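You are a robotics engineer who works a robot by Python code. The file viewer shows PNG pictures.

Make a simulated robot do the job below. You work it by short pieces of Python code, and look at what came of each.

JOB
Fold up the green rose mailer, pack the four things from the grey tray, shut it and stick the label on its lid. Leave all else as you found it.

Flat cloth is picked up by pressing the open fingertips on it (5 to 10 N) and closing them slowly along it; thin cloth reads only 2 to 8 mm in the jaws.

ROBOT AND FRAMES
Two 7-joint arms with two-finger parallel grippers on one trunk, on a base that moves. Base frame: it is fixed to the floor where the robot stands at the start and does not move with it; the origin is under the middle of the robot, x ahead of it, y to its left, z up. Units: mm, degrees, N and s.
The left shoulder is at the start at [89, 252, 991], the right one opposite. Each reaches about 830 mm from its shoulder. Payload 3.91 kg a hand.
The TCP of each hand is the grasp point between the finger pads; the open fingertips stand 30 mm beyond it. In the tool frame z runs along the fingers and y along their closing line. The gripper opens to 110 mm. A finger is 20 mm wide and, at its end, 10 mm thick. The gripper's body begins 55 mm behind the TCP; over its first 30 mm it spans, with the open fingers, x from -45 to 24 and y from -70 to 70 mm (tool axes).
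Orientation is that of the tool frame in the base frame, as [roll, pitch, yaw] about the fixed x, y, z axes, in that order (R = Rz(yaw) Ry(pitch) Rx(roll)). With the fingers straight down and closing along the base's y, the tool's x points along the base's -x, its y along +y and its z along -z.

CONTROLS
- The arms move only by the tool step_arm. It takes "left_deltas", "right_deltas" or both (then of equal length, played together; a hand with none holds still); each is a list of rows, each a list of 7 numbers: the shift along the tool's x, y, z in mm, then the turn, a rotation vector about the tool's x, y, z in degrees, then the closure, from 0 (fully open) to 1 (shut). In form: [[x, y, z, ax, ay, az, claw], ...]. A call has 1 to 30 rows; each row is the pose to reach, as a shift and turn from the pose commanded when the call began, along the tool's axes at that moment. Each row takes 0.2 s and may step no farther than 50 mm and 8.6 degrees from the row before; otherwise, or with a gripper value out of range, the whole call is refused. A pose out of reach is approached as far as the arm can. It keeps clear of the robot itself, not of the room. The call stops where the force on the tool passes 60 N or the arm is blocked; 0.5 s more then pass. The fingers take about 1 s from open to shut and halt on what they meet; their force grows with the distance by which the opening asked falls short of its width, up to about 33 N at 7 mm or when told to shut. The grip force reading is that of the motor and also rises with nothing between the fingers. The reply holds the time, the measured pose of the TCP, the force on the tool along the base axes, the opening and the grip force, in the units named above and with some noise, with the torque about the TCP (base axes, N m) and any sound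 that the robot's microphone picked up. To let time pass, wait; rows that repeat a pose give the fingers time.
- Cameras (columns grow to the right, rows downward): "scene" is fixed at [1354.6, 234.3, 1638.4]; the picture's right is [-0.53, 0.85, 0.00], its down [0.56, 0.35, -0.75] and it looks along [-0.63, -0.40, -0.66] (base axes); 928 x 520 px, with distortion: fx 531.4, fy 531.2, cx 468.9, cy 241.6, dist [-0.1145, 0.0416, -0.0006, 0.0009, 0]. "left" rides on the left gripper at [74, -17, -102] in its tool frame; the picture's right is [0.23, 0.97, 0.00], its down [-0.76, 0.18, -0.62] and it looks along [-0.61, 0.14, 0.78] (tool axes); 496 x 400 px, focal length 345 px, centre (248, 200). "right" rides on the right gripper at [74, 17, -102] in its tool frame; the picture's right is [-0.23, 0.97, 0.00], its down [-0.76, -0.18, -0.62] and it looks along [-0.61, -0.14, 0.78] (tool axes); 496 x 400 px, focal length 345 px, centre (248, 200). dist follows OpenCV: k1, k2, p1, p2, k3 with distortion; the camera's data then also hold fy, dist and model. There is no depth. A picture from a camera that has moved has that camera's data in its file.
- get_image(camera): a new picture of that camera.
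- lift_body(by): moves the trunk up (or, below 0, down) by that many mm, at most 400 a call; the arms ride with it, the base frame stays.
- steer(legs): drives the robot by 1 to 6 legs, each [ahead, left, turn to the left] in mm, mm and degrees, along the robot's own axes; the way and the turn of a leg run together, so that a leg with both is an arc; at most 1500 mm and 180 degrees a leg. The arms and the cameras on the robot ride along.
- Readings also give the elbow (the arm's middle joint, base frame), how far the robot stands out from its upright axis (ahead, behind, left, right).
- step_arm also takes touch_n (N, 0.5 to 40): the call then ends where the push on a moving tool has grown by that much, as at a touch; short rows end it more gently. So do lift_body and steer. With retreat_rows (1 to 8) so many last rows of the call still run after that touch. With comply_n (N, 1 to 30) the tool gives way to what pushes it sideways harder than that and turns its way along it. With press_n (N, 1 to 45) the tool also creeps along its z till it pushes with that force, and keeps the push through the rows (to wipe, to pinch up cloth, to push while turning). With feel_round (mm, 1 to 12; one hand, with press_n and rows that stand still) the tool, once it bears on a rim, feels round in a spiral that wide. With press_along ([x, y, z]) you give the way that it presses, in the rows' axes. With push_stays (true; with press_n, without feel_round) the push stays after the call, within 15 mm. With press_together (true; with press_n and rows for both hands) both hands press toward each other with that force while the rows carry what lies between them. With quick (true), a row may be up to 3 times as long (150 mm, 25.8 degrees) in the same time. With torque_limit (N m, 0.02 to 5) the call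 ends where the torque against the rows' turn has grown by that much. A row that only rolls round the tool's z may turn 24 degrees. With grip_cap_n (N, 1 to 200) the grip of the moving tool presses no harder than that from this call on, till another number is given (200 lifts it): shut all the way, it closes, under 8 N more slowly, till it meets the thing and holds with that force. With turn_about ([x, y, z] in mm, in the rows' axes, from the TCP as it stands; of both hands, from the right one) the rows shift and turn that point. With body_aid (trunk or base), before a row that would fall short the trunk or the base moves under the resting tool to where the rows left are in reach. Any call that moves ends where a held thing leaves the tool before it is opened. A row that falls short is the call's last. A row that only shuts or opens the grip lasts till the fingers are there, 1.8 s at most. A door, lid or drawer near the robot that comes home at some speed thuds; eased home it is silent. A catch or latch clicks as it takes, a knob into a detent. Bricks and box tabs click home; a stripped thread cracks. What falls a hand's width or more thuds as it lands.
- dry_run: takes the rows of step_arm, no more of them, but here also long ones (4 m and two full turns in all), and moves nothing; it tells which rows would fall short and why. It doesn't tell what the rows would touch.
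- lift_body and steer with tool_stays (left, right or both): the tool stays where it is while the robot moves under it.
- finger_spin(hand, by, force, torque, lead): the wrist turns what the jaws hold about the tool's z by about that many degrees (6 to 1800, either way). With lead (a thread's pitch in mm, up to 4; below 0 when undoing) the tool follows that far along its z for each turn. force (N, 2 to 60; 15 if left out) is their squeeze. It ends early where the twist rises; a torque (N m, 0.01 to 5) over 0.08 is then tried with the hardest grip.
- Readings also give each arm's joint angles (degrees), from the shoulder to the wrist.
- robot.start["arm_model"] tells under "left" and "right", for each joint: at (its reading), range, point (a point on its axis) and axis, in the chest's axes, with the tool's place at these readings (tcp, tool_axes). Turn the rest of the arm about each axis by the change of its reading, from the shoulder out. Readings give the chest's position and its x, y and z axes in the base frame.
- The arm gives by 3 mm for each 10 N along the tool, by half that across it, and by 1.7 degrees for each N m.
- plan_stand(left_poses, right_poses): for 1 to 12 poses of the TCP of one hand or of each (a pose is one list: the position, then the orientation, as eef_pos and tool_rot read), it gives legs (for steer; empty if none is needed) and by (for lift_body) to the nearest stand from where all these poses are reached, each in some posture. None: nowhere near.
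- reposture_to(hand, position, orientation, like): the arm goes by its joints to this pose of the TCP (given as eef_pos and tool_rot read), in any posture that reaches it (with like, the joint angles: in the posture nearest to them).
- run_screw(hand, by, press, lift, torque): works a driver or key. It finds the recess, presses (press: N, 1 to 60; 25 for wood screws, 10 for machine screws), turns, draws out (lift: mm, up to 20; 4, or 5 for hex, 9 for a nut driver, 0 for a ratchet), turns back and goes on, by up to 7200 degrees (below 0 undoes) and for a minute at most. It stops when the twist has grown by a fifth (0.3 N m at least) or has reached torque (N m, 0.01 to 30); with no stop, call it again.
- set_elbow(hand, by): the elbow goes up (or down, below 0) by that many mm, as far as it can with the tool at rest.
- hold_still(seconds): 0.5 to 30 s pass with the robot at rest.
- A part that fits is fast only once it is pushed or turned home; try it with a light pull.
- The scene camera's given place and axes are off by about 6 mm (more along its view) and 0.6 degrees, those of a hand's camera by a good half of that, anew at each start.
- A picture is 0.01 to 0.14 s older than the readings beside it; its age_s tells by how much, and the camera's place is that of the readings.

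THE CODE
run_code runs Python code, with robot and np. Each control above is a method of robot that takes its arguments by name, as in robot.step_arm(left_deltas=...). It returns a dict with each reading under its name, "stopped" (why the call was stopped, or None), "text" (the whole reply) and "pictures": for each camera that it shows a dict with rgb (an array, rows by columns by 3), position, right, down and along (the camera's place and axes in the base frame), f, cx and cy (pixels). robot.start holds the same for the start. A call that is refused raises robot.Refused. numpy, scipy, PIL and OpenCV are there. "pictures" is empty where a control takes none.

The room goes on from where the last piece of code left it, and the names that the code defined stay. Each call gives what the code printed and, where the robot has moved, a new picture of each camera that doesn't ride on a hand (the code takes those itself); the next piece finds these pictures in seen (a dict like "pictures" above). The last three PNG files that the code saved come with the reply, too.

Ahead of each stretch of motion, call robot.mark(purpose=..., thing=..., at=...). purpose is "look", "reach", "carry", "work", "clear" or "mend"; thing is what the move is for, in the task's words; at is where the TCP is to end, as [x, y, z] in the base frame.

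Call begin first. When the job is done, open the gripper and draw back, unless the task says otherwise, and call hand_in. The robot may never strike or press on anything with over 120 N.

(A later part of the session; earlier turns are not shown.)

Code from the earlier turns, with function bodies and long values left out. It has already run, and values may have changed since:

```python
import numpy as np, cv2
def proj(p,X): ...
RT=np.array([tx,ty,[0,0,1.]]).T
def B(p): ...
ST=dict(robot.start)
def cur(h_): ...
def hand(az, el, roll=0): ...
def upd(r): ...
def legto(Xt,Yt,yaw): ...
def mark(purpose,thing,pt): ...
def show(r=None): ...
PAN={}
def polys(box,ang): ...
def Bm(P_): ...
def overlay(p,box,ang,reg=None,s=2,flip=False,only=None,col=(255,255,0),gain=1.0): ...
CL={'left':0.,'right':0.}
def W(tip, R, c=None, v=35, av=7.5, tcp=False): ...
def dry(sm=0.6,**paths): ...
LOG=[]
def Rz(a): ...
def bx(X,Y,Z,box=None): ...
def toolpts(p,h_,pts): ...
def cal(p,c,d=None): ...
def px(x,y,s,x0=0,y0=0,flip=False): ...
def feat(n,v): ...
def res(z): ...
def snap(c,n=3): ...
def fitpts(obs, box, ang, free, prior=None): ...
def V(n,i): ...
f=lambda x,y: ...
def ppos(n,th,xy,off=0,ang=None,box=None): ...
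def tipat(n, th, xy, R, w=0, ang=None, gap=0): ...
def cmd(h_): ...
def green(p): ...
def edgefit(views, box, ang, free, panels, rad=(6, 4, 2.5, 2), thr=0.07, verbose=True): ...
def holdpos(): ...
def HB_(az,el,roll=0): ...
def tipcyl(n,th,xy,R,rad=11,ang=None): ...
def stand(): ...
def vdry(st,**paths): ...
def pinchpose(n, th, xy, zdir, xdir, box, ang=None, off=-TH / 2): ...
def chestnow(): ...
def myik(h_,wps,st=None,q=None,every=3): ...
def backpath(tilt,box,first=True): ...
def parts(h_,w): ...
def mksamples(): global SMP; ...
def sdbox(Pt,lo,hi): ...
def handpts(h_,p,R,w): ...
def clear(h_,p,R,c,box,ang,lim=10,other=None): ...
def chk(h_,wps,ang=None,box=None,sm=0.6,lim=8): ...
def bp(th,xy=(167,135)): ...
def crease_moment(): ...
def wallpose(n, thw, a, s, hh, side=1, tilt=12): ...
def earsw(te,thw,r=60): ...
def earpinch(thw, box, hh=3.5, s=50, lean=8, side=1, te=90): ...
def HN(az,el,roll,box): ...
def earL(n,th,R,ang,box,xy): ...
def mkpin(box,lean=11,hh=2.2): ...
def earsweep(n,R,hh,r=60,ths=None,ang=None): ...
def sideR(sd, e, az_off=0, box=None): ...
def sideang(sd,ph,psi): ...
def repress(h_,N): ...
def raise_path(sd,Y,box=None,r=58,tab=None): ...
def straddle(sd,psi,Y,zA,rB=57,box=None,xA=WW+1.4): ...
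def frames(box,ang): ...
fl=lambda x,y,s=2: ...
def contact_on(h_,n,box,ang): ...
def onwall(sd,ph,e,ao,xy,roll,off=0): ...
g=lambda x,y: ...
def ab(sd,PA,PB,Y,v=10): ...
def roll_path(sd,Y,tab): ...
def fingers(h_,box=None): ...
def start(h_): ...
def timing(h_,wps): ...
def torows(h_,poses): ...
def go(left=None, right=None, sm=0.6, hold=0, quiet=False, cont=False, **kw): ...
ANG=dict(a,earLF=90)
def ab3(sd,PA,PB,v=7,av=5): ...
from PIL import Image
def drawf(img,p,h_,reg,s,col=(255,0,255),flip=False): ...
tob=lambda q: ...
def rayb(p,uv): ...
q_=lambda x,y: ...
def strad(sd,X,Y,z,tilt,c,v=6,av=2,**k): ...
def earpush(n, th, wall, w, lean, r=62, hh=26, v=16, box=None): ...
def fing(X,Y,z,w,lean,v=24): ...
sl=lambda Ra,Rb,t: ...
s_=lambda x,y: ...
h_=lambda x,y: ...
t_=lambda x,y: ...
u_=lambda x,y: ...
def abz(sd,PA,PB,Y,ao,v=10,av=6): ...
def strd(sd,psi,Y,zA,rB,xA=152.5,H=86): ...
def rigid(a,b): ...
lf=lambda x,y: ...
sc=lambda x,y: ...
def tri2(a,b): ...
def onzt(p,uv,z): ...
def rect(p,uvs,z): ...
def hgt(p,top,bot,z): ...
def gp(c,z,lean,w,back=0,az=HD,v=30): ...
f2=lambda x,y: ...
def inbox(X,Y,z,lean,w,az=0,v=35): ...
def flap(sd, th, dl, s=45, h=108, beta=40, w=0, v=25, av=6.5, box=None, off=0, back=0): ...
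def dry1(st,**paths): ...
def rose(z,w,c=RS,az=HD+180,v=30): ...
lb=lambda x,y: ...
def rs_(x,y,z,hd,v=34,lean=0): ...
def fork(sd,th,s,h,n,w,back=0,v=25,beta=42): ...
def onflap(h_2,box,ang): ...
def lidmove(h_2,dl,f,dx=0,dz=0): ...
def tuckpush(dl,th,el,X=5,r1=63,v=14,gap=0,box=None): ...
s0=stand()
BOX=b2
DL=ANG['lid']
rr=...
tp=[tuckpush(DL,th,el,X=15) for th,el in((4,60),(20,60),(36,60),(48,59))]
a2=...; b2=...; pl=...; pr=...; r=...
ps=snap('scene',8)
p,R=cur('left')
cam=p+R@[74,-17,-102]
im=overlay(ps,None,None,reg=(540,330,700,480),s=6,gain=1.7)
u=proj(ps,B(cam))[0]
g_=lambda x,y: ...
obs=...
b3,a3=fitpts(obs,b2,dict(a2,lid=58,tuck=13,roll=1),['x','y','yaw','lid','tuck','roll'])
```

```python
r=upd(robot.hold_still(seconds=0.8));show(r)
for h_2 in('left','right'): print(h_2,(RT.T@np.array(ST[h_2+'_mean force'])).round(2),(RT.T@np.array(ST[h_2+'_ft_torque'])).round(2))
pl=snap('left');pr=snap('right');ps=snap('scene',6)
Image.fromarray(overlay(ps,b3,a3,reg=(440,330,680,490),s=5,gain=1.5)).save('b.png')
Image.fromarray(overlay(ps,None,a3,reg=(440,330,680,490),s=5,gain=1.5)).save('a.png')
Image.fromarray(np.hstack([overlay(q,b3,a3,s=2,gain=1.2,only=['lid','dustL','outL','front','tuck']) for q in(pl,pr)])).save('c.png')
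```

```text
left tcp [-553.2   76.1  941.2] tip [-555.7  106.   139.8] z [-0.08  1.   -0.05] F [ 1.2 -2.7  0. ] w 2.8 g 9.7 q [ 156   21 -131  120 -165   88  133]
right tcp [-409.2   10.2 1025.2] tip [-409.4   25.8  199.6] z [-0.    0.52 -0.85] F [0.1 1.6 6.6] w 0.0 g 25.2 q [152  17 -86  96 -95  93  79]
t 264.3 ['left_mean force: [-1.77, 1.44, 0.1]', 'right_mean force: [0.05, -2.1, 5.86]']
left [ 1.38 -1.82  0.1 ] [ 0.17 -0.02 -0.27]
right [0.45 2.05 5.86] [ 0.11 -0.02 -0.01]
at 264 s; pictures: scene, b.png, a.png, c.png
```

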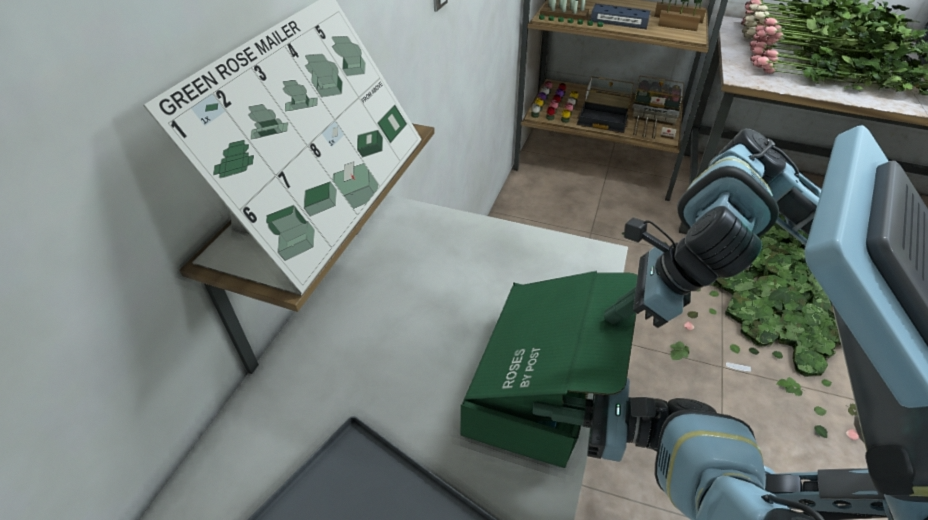

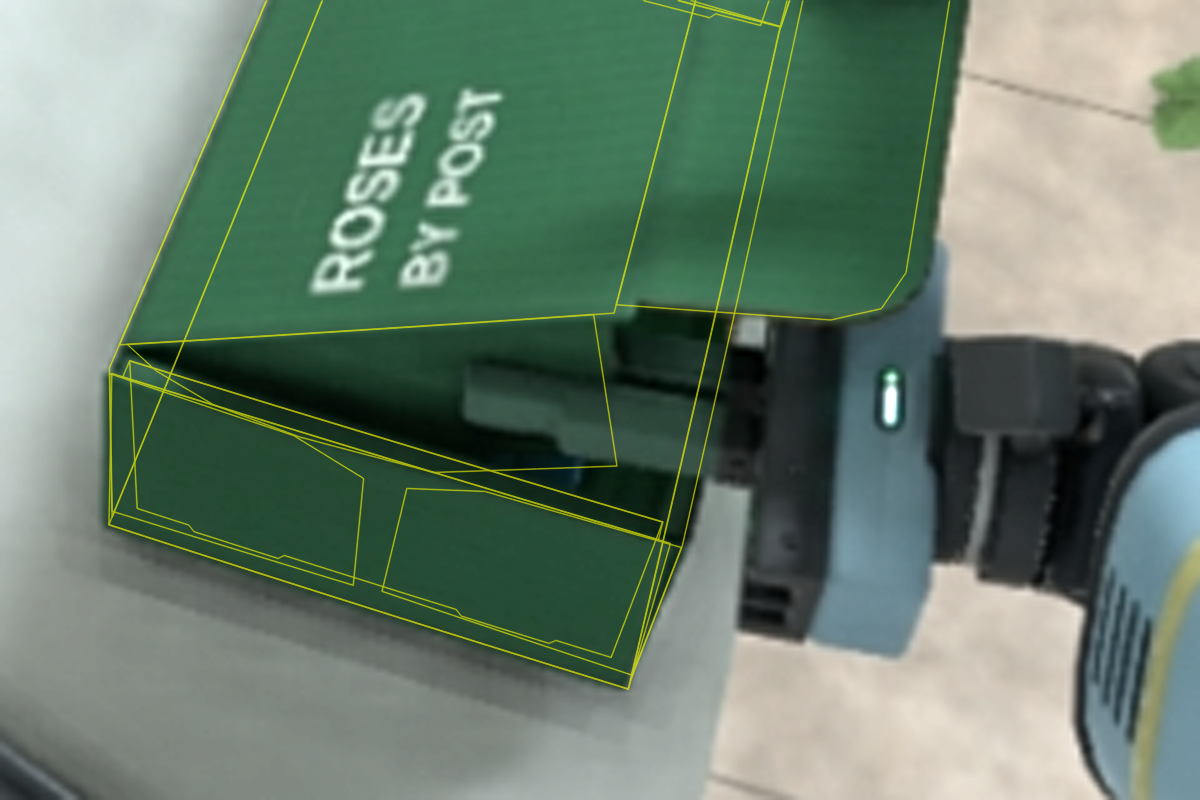

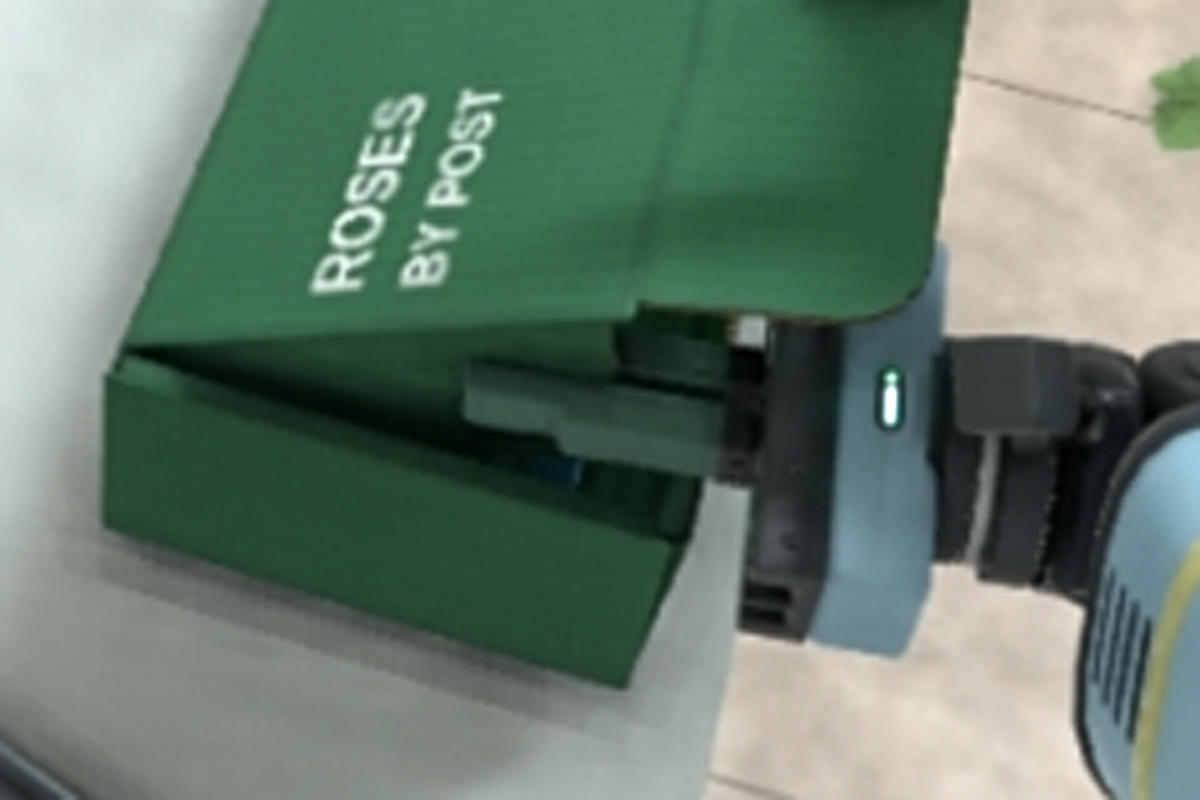

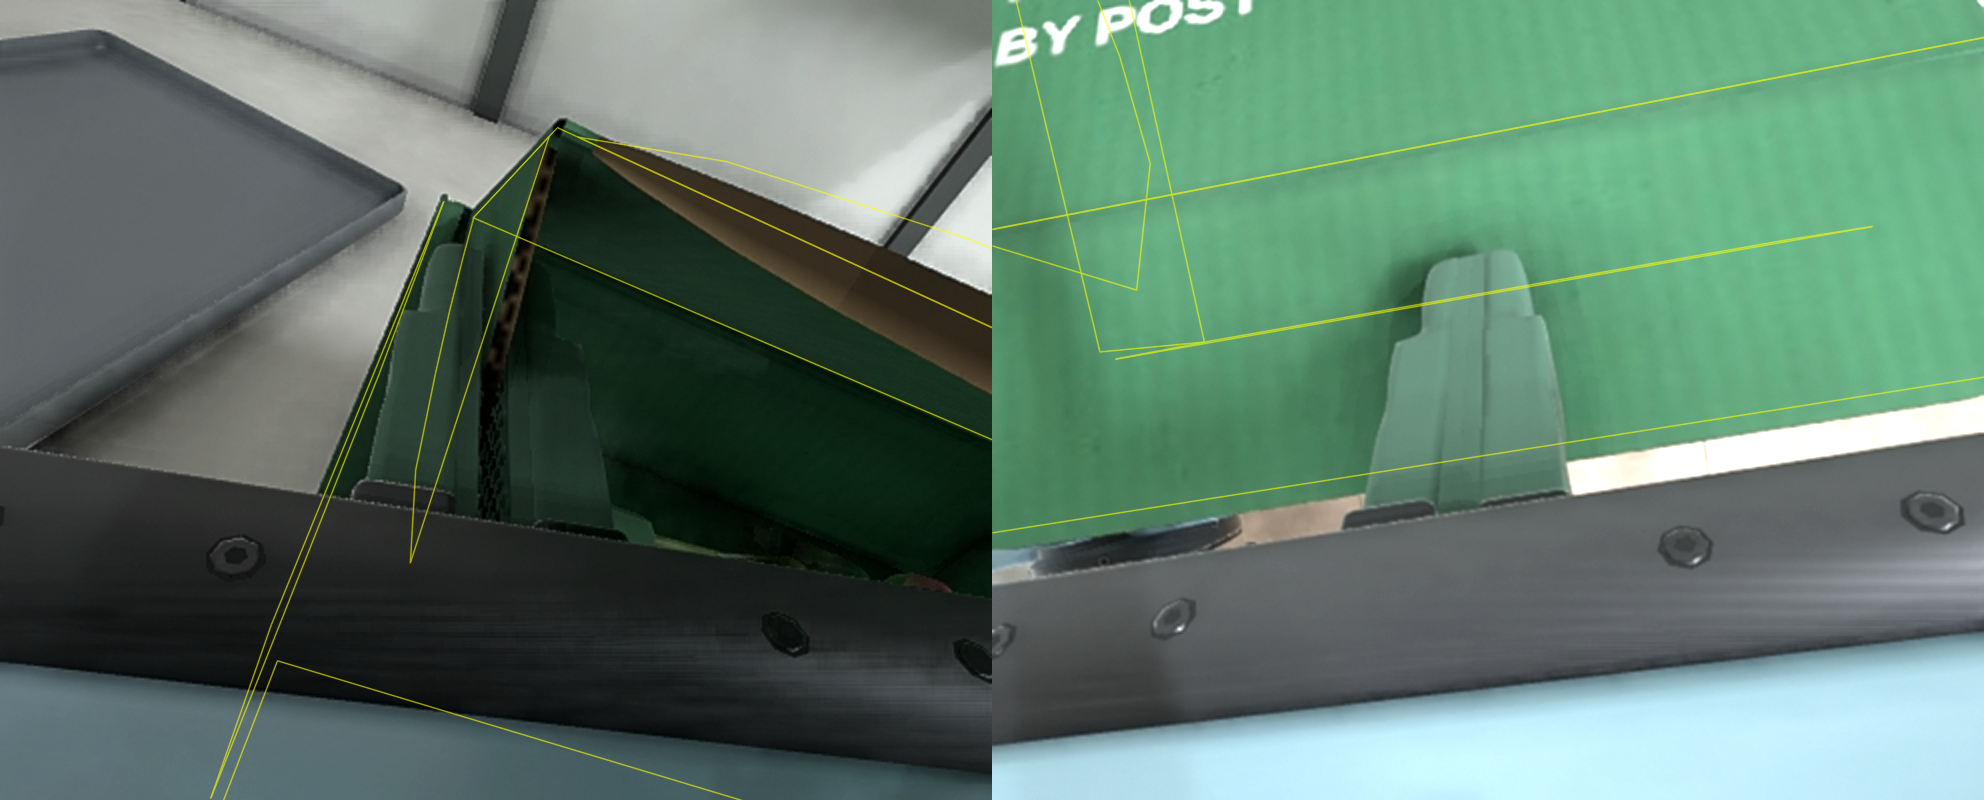

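```python
import inspect
ps=snap('scene',4);pl=snap('left',3);pr=snap('right',3)
from PIL import Image
Image.fromarray(overlay(ps,None,None,reg=(330,130,690,400),s=3)).save('a.png')
Image.fromarray(overlay(pl,None,None,s=2)).save('b.png')
Image.fromarray(overlay(pr,None,None,s=2)).save('c.png')
print(b3,a3)
```

```text
[-431.88539085820355, 121.8815677109658, -0.8751749933005163, 801.35] {'front': 87.5, 'earRF': 90, 'back': np.float64(88.73240626813232), 'lid': np.float64(60.59082262906743), 'earRB': 90, 'tuck': np.float64(11.98396743203562), 'earLB': 90, 'earLF': 90, 'roll': np.float64(3.586872828582399), 'outL': 90, 'inL': 90, 'spL': 90, 'outR': 90, 'spR': 90, 'inR': 90, 'dustL': 96, 'dustR': 88}
at 264 s; pictures: a.png, b.png, c.png
```

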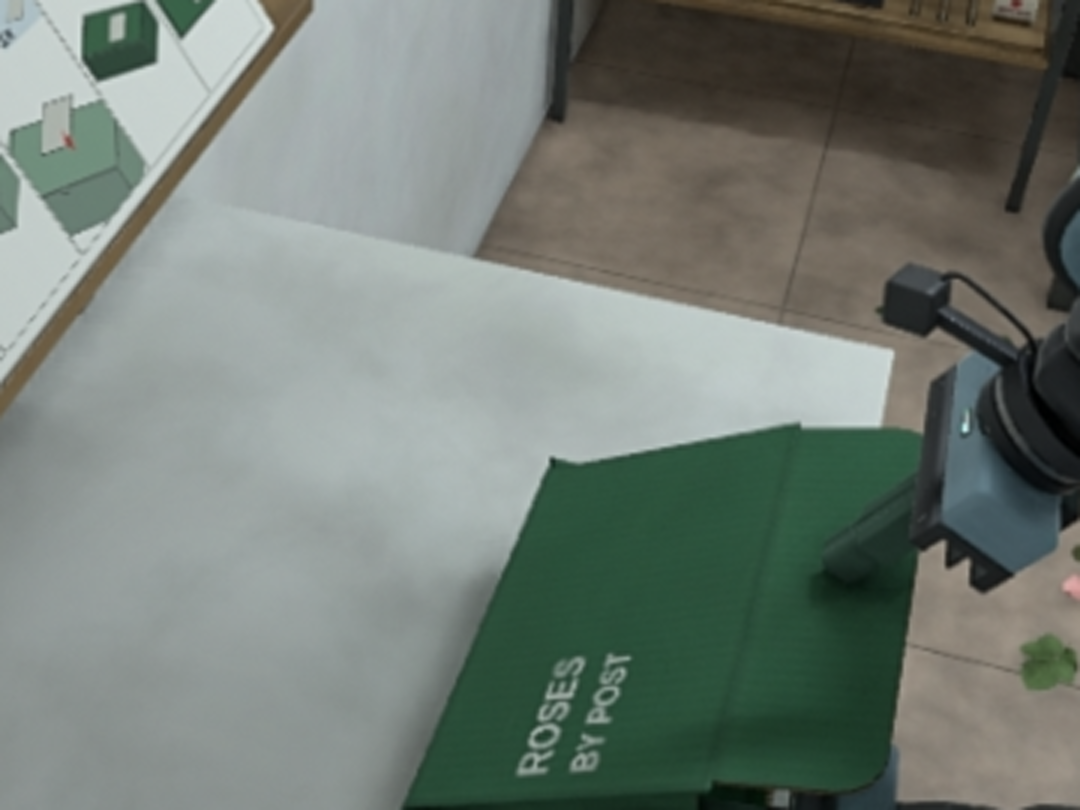

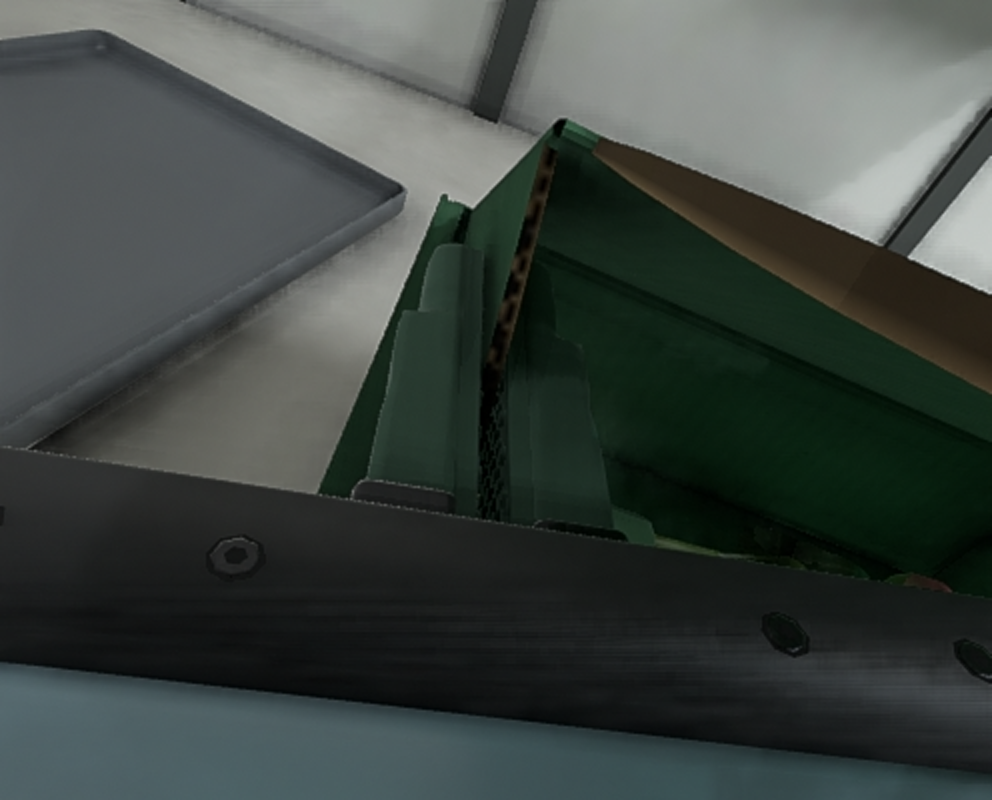

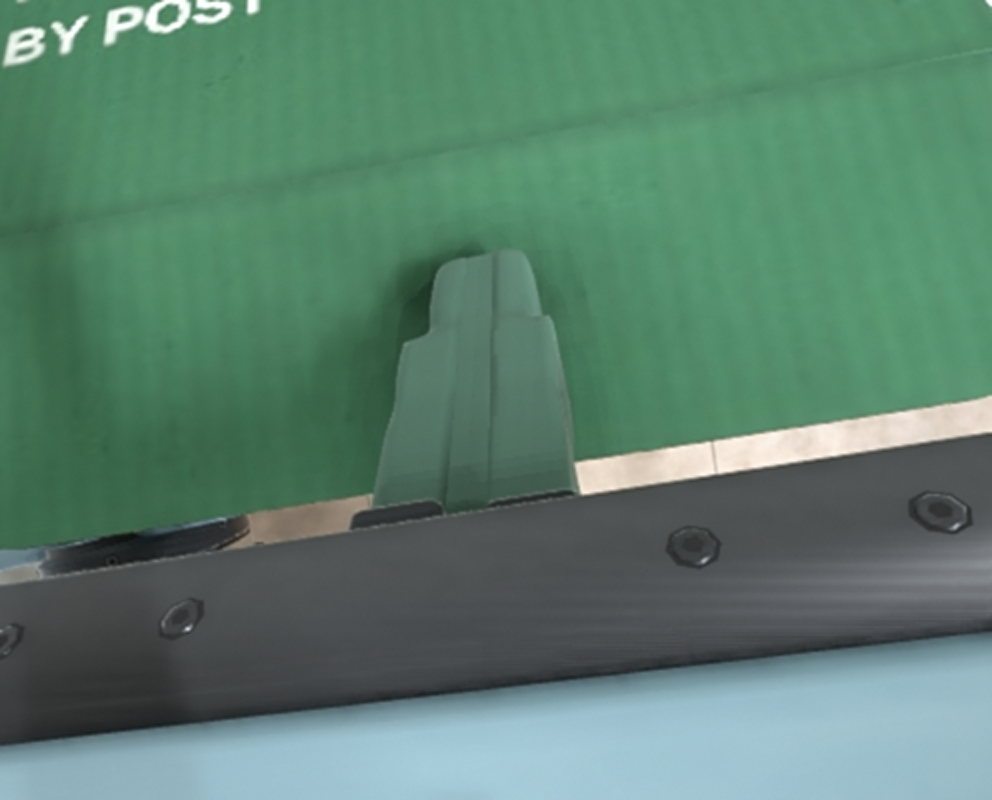

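```python
Image.fromarray(overlay(ps,None,None,reg=(400,220,760,520),s=3,gain=1.5)).save('a.png')
Image.fromarray(overlay(ps,b3,a3,reg=(400,220,760,520),s=3,gain=1.5)).save('b.png')
Image.fromarray(overlay(pl,b3,a3,s=2,gain=2)).save('c.png')
for l in LOG[-6:]: print(l[:900]);print('--')
for n in ['lid','tuck','dustL','dustR','front','back']: print(n,PAN[n]['poly'][:,:2].round(1).tolist(),PAN[n].get('hp'),PAN[n].get('ax'))
```

```text
clock: 244.6
left_eef_pos: [887.9, 68.0, 851.2]
left_tool_rot: [-179.9, 3.5, -162.7]
left_contact_force: [-0.5, 0.1, 0.0]
left_ft_torque: [0.0, 0.01, -0.01]
left_width: 31.0
left_grip_force: 17.6
left_joint angles: [137.8, 16.4, -96.7, 92.1, -79.8, 89.7, -12.0]
left_elbow: [1130.0, 236.1, 1057.6]
right_eef_pos: [611.5, -67.1, 1078.1]
right_tool_rot: [-162.7, -37.5, -32.8]
right_contact_force: [-0.6, -0.8, 0.1]
right_ft_torque: [0.01, -0.02, -0.04]
right_width: 39.9
right_grip_force: 0.0
right_joint angles: [147.5, 52.7, -81.4, 82.0, -56.0, 83.2, -12.0]
right_elbow: [311.7, 153.7, 1078.2]
left joints allow a turn about the tool's z of: [160.0, -200.0]
trunk travel left (down, up): [-251.0, 263.0]
robot x, y, heading: [719.7, 561.5, -76.0]
stands out: [639.0, 321.0, 380.0, 568.0]
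chest position: [740.8, 491.2, 1004.2]
chest axes: [[0.1947, -0.7835, -0.5901], [0.9705, 0.2412, 0.0], [0.1423,
--
clock: 247.9
left_eef_pos: [1069.3, 44.4, 1077.9]
left_tool_rot: [163.2, -37.0, -119.2]
left_contact_force: [0.0, 0.4, 0.4]
left_ft_torque: [0.01, 0.02, 0.0]
left_width: 39.4
left_grip_force: 0.1
left_joint angles: [144.3, 47.8, -75.8, 84.1, -61.0, 82.3, -4.9]
left_elbow: [1266.2, 362.2, 1071.9]
right_eef_pos: [611.4, -67.2, 1078.0]
right_tool_rot: [-162.7, -37.5, -32.8]
right_contact_force: [-0.2, 0.4, 0.4]
right_ft_torque: [-0.01, 0.01, 0.0]
right_width: 39.9
right_grip_force: 0.0
right_joint angles: [147.9, 52.6, -81.3, 81.8, -56.0, 83.5, -11.9]
right_elbow: [309.0, 149.8, 1079.9]
left joints allow a turn about the tool's z of: [170.0, -190.0]
trunk travel left (down, up): [-251.0, 263.0]
robot x, y, heading: [719.6, 561.5, -76.0]
stands out: [641.0, 321.0, 552.0, 567.0]
chest position: [739.5, 491.3, 1001.2]
chest axes: [[0.1944, -0.7819, -0.5923], [0.9705, 0.2412, 0.0001], [0.1428, 
--
clock: 251.1
left_eef_pos: [1054.1, -4.1, 1015.6]
left_tool_rot: [164.0, -33.7, -120.9]
left_contact_force: [0.5, 0.4, 0.0]
left_ft_torque: [-0.02, 0.0, -0.01]
left_width: 47.9
left_grip_force: 0.0
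left_joint angles: [138.4, 30.7, -78.0, 54.3, -65.5, 84.8, -21.8]
left_elbow: [1174.4, 340.2, 1058.0]
right_eef_pos: [655.2, -106.3, 1015.6]
right_tool_rot: [-164.2, -33.4, -30.8]
right_contact_force: [0.6, 0.4, 0.4]
right_ft_torque: [0.04, -0.01, 0.02]
right_width: 48.0
right_grip_force: 0.1
right_joint angles: [140.8, 32.1, -83.1, 53.0, -61.3, 84.5, -24.6]
right_elbow: [392.2, 150.6, 1065.4]
left joints allow a turn about the tool's z of: [150.0, -200.0]
right joints allow a turn about the tool's z of: [220.0, -150.0]
trunk travel left (down, up): [-248.0, 266.0]
robot x, y, heading: [692.4, 620.4, -75.8]
stands out: [753.0, 321.0, 466.0, 470.0]
chest position: [712.8, 546.8, 1002.0]
chest a
--
clock: 255.1
left_eef_pos: [955.4, 83.4, 1007.2]
left_tool_rot: [178.1, -51.9, -67.8]
left_contact_force: [6.6, 2.0, 0.6]
left_ft_torque: [-0.24, 0.16, 0.14]
left_width: 2.6
left_grip_force: 17.7
left_joint angles: [152.6, 32.7, -95.0, 114.8, -118.1, 86.9, 89.8]
left_elbow: [1176.7, 370.2, 1115.1]
right_eef_pos: [697.6, 20.4, 1010.9]
right_tool_rot: [-178.1, -52.1, -83.5]
right_contact_force: [-5.1, -1.0, 4.9]
right_ft_torque: [-0.03, -0.01, -0.1]
right_width: 2.8
right_grip_force: 10.5
right_joint angles: [151.9, 36.6, -93.8, 116.6, -118.6, 86.5, 87.2]
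right_elbow: [367.3, 176.0, 1107.6]
left joints allow a turn about the tool's z of: [260.0, -100.0]
right joints allow a turn about the tool's z of: [110.0, -260.0]
trunk travel left (down, up): [-248.0, 266.0]
robot x, y, heading: [692.4, 620.4, -75.8]
stands out: [612.0, 322.0, 470.0, 490.0]
chest position: [712.8, 545.5, 999.0]
chest a
--
clock: 257.2
left_eef_pos: [945.9, 122.2, 943.6]
left_tool_rot: [117.7, -83.3, -8.5]
left_contact_force: [4.4, 1.1, -0.2]
left_ft_torque: [-0.11, 0.11, -0.02]
left_width: 2.8
left_grip_force: 9.9
left_joint angles: [155.0, 23.5, -125.7, 134.7, -163.7, 101.7, 131.9]
left_elbow: [1134.4, 343.9, 1123.4]
right_eef_pos: [689.0, 55.6, 949.4]
right_tool_rot: [-132.1, -85.8, -127.0]
right_contact_force: [-3.3, 0.1, 4.6]
right_ft_torque: [-0.02, 0.03, -0.01]
right_width: 2.8
right_grip_force: 9.9
right_joint angles: [164.0, 22.9, -135.1, 137.0, -163.4, 95.5, 136.6]
right_elbow: [430.0, 186.7, 1162.7]
left joints allow a turn about the tool's z of: [320.0, -40.0]
right joints allow a turn about the tool's z of: [30.0, -310.0]
trunk travel left (down, up): [-248.0, 266.0]
robot x, y, heading: [692.4, 620.4, -75.8]
stands out: [574.0, 322.0, 437.0, 436.0]
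chest position: [712.5, 545.1, 1000.8]
chest
--
clock: 263.5
left_eef_pos: [944.4, 119.1, 940.3]
left_tool_rot: [117.2, -83.8, -8.5]
left_contact_force: [-1.7, 1.3, -0.5]
left_ft_torque: [-0.18, 0.01, -0.26]
left_width: 2.9
left_grip_force: 10.9
left_joint angles: [156.1, 20.9, -131.3, 120.4, -165.3, 87.5, 133.2]
left_elbow: [1108.7, 410.7, 1130.7]
right_eef_pos: [789.0, 148.8, 1026.5]
right_tool_rot: [-179.9, -31.3, -76.0]
right_contact_force: [-0.7, -1.9, 6.0]
right_ft_torque: [-0.08, -0.01, 0.01]
right_width: 0.0
right_grip_force: 25.4
right_joint angles: [151.6, 16.6, -86.3, 96.1, -95.3, 92.6, 79.4]
right_elbow: [461.1, 237.4, 1132.4]
right joints allow a turn about the tool's z of: [90.0, -250.0]
trunk travel left (down, up): [-249.0, 265.0]
robot x, y, heading: [682.3, 690.5, -75.9]
stands out: [648.0, 321.0, 423.0, 377.0]
chest position: [694.2, 616.8, 1002.8]
chest axes: [[0.1973, -0.7825, -0.5905], [0.9696, 0.2445, 0.0], [0.1
--
lid [[-136.3, 172.6], [136.3, 172.6], [136.3, 341.9], [-136.3, 341.9]] [  0.  172.6   0. ] [1. 0. 0.]
tuck [[-133.3, 341.9], [133.3, 341.9], [133.3, 401.9], [128.3, 414.9], [115.3, 419.9], [-115.3, 419.9], [-128.3, 414.9], [-133.3, 401.9]] [  0.  341.9   0. ] [1. 0. 0.]
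dustL [[-136.3, 175.6], [-151.3, 177.6], [-171.3, 187.6], [-191.3, 208.6], [-214.3, 245.6], [-214.3, 308.6], [-136.3, 335.6]] [-136.3    0.     0. ] [0. 1. 0.]
dustR [[136.3, 175.6], [151.3, 177.6], [171.3, 187.6], [191.3, 208.6], [214.3, 245.6], [214.3, 308.6], [136.3, 335.6]] [136.3   0.    0. ] [ 0. -1.  0.]
front [[-145.4, -87.6], [145.4, -87.6], [145.4, -170.9], [-145.4, -170.9]] [  0.  -87.6   0. ] [-1.  0.  0.]
back [[-145.4, 87.6], [145.4, 87.6], [145.4, 172.6], [-145.4, 172.6]] [ 0.  87.6  0. ] [1. 0. 0.]
at 264 s; pictures: a.png, b.png, c.png
```

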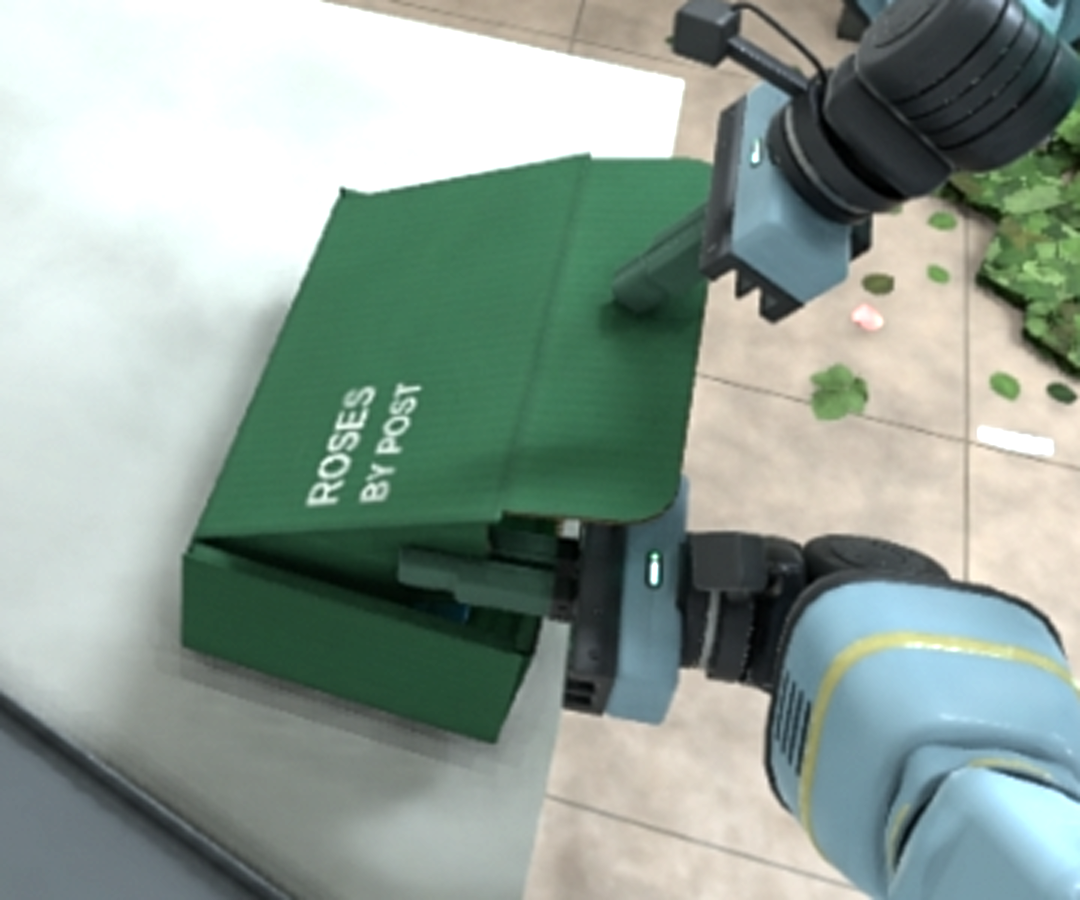

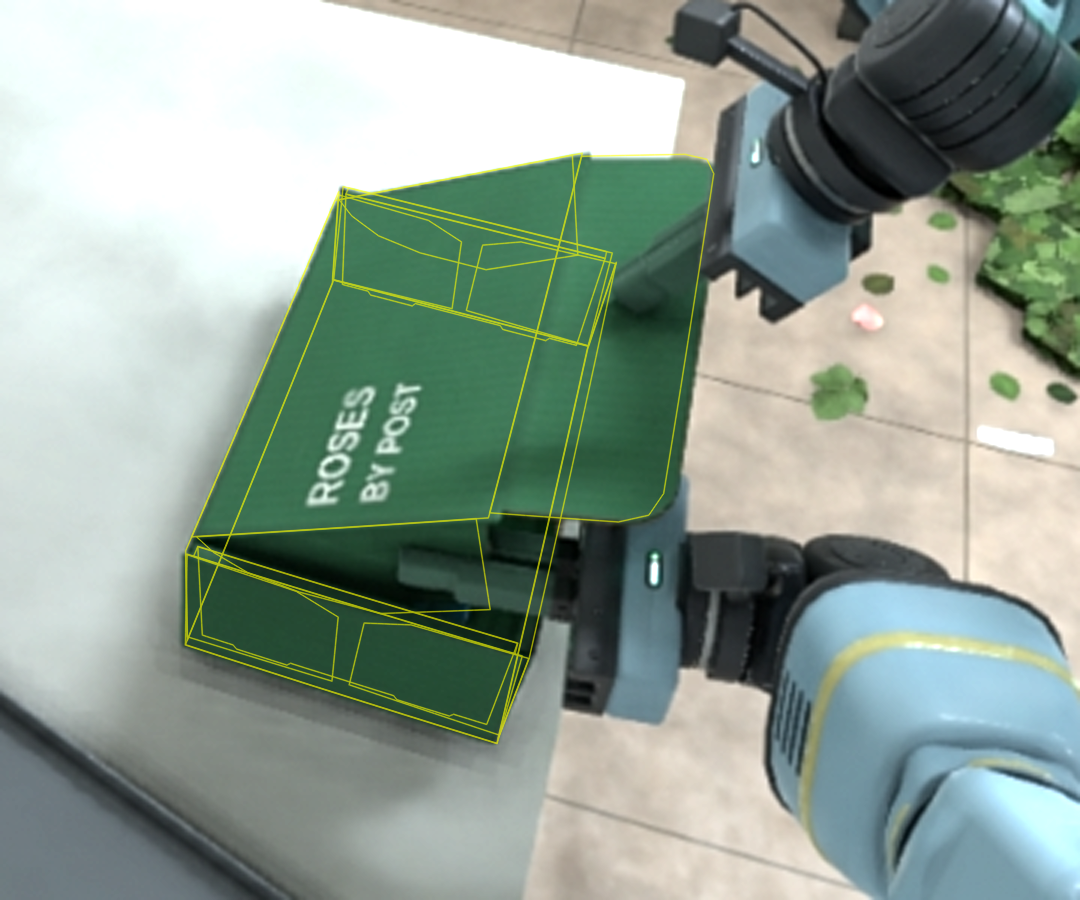

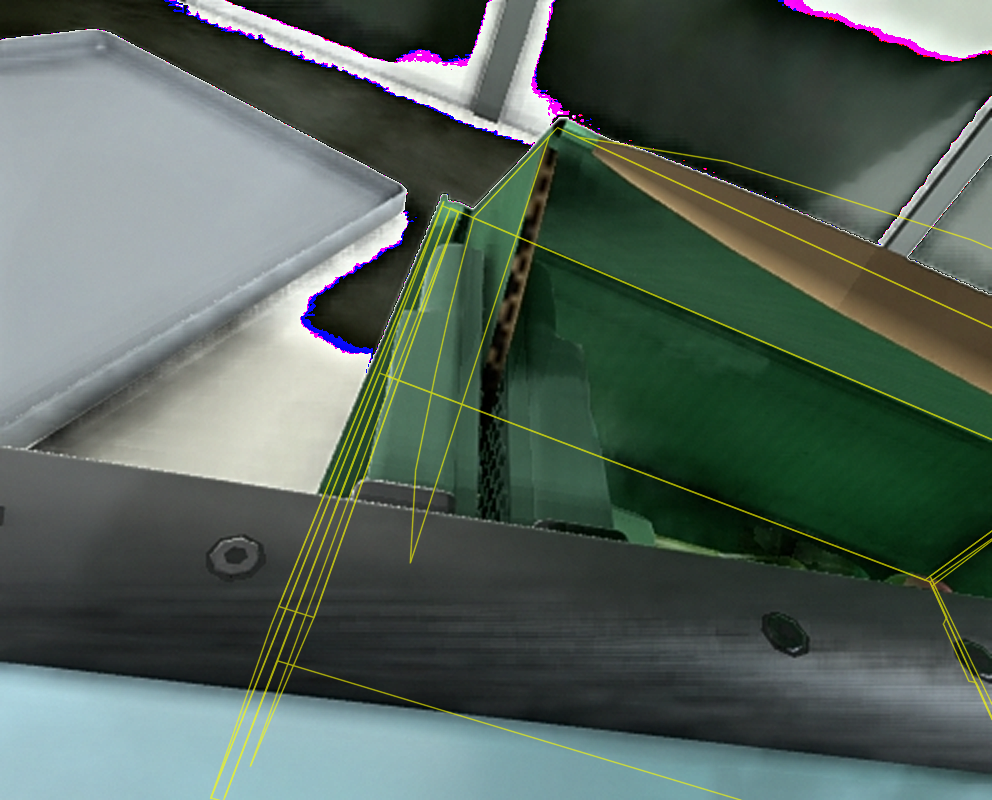

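```python
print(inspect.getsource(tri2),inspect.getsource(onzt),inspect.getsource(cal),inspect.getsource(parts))
s_=lambda x,y:(400+(x+.5)/3-.5,220+(y+.5)/3-.5)
print(tri2(ps,s_(185,553),pl,h_(443,198)))
print('lid corner',tri2(ps,s_(503,514),pl,h_(562,120)))
for nm,uv in dict(blb=s_(185,647),flb=s_(497,742)).items(): print(nm,onzt(ps,uv,0),onzt(ps,uv,18))
for nm,uv in dict(blt=s_(185,553),flt=s_(530,657),brt=s_(343,188)).items(): print(nm,onzt(ps,uv,88),onzt(ps,uv,106))
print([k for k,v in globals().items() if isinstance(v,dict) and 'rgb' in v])
```

```text
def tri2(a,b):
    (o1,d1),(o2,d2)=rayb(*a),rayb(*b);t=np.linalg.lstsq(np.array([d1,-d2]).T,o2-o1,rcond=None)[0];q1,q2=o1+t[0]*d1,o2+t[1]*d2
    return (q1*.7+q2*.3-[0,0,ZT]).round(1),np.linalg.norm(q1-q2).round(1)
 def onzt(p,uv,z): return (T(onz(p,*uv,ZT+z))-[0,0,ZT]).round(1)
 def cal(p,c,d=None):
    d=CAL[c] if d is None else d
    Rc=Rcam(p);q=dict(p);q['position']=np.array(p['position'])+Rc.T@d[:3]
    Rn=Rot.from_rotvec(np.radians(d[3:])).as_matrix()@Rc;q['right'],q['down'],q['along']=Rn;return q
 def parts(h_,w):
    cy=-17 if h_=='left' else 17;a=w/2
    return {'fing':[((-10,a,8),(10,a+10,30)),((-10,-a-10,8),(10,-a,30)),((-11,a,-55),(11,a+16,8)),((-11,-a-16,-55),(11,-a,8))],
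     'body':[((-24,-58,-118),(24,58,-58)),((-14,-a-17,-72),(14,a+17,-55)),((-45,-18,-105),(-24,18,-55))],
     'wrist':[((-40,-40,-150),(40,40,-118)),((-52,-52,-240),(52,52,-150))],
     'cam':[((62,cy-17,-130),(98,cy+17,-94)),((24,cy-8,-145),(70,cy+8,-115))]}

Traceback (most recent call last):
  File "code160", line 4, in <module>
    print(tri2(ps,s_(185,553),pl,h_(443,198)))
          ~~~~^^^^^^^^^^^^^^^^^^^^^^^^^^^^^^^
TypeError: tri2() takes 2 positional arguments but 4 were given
at 264 s; pictures: none, as the robot has not moved
```

```python
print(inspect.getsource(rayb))
print(tri2((ps,s_(185,553)),(pl,h_(443,198))))
print('lid corner',tri2((ps,s_(503,514)),(pl,h_(562,120))))
for nm,uv in dict(blb=s_(185,647),flb=s_(497,742)).items(): print(nm,onzt(ps,uv,0),onzt(ps,uv,18))
for nm,uv in dict(blt=s_(185,553),flt=s_(530,657),brt=s_(343,188)).items(): print(nm,onzt(ps,uv,88),onzt(ps,uv,106))
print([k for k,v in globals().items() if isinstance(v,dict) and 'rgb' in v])
```

```text
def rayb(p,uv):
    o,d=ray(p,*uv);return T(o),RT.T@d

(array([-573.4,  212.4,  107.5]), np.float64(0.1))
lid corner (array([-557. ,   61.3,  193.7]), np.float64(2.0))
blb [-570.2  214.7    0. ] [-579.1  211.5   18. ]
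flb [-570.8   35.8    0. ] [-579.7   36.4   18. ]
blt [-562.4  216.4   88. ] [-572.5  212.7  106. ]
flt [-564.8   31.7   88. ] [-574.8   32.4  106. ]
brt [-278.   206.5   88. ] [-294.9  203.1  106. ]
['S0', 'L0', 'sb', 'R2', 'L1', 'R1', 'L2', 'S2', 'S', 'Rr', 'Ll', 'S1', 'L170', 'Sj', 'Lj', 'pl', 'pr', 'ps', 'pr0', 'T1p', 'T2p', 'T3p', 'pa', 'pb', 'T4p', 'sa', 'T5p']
at 264 s; pictures: none, as the robot has not moved
```

```python
pL,RL=cur('left')
Rf0,t0=frames(b3,a3)['dustL'];a4=dict(a3,roll=0);Rf1,t1=frames(b3,a4)['dustL']
M=Rf1@Rf0.T;p1=M@(pL-t0)+t1
print(pL,p1,p1-pL)
print(clear('left',p1,RL,0.97,b3,a4,15))
p1[0]+=2
mark('mend','green rose mailer',p1)
r=go(left=[dict(p=p1,R=RL,c=CL['left'],v=5,av=3)],hold=3)
```

```text
[-553.2189943    76.08813539  941.2       ] [-561.44698402   76.21382512  924.30836582] [ -8.22798972   0.12568973 -16.89163418]
{'body:front': 11, 'fing:lid': 14, 'cam:tuck': 12, 'fing:dustL': -2}
left tcp [-561.7   75.6  926.4] tip [-564.1  105.4  124.9] z [-0.08  1.   -0.05] F [-1.6 -2.4  1. ] w 3.2 g 11.6 q [ 159   18 -138  121 -165   86  140]
right tcp [-409.5   10.4 1024.2] tip [-409.7   25.7  198.4] z [-0.01  0.51 -0.86] F [-0.9  2.   2.8] w 0.0 g 25.6 q [152  17 -87  96 -95  92  79]
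t 265.7 ['left_mean force: [0.42, 2.18, 0.08]', 'right_mean force: [0.47, -1.32, 3.14]', "left joints allow a turn about the tool's z of: [320.0, -30.0]"]
at 266 s; pictures: scene
```

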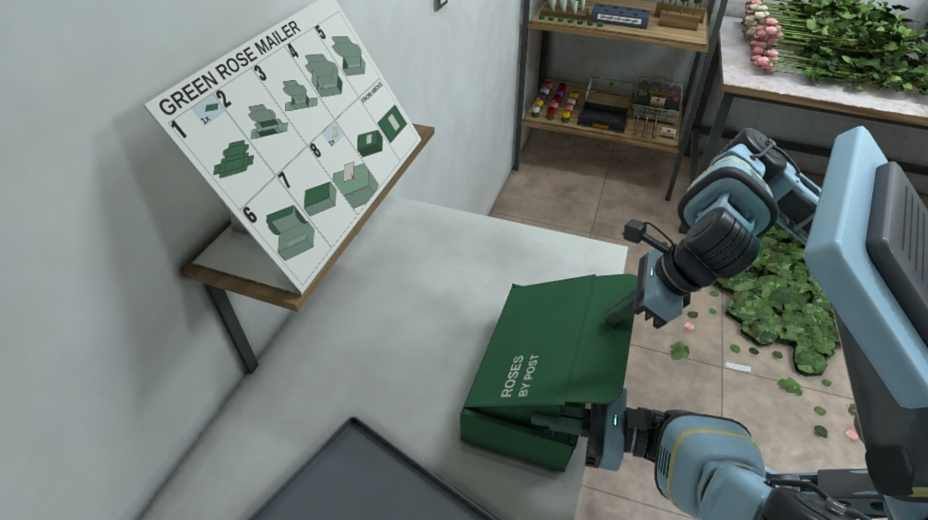

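```python
ps0,pl0,pr0_=ps,pl,pr
ps=snap('scene',4);pl=snap('left',3);pr=snap('right',3)
Image.fromarray(overlay(ps,b3,a4,reg=(400,220,760,520),s=3,gain=1.5)).save('a.png')
Image.fromarray(overlay(pl,None,a4,s=2,gain=1.5)).save('b.png')
Image.fromarray(overlay(ps,None,a4,reg=(400,220,760,520),s=3,gain=1.5)).save('c.png')
print(LOG[-1])
```

```text
clock: 265.7
left_eef_pos: [952.6, 121.6, 926.4]
left_tool_rot: [115.9, -83.5, -7.4]
left_contact_force: [1.0, 2.7, 1.0]
left_mean force: [0.42, 2.18, 0.08]
left_ft_torque: [-0.16, 0.16, -0.41]
left_width: 3.2
left_grip_force: 11.6
left_joint angles: [158.9, 17.5, -137.7, 120.7, -164.9, 86.4, 140.4]
left_elbow: [1093.1, 409.1, 1146.0]
right_eef_pos: [789.3, 148.9, 1024.2]
right_tool_rot: [-180.0, -30.8, -75.7]
right_contact_force: [1.3, -1.7, 2.8]
right_mean force: [0.47, -1.32, 3.14]
right_ft_torque: [-0.08, -0.01, 0.02]
right_width: 0.0
right_grip_force: 25.6
right_joint angles: [152.2, 16.7, -87.0, 96.2, -94.6, 92.0, 79.4]
right_elbow: [458.7, 237.7, 1135.0]
left joints allow a turn about the tool's z of: [320.0, -30.0]
trunk travel left (down, up): [-249.0, 265.0]
robot x, y, heading: [682.3, 690.5, -75.9]
stands out: [648.0, 321.0, 405.0, 377.0]
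chest position: [695.3, 616.8, 1002.0]
chest axes: [[0.1972, -0.7821, -0.5911], [0.9696, 0.2446, -0.0002], [0.1448, -0.5731, 0.8066]]
at 266 s; pictures: a.png, b.png, c.png
```

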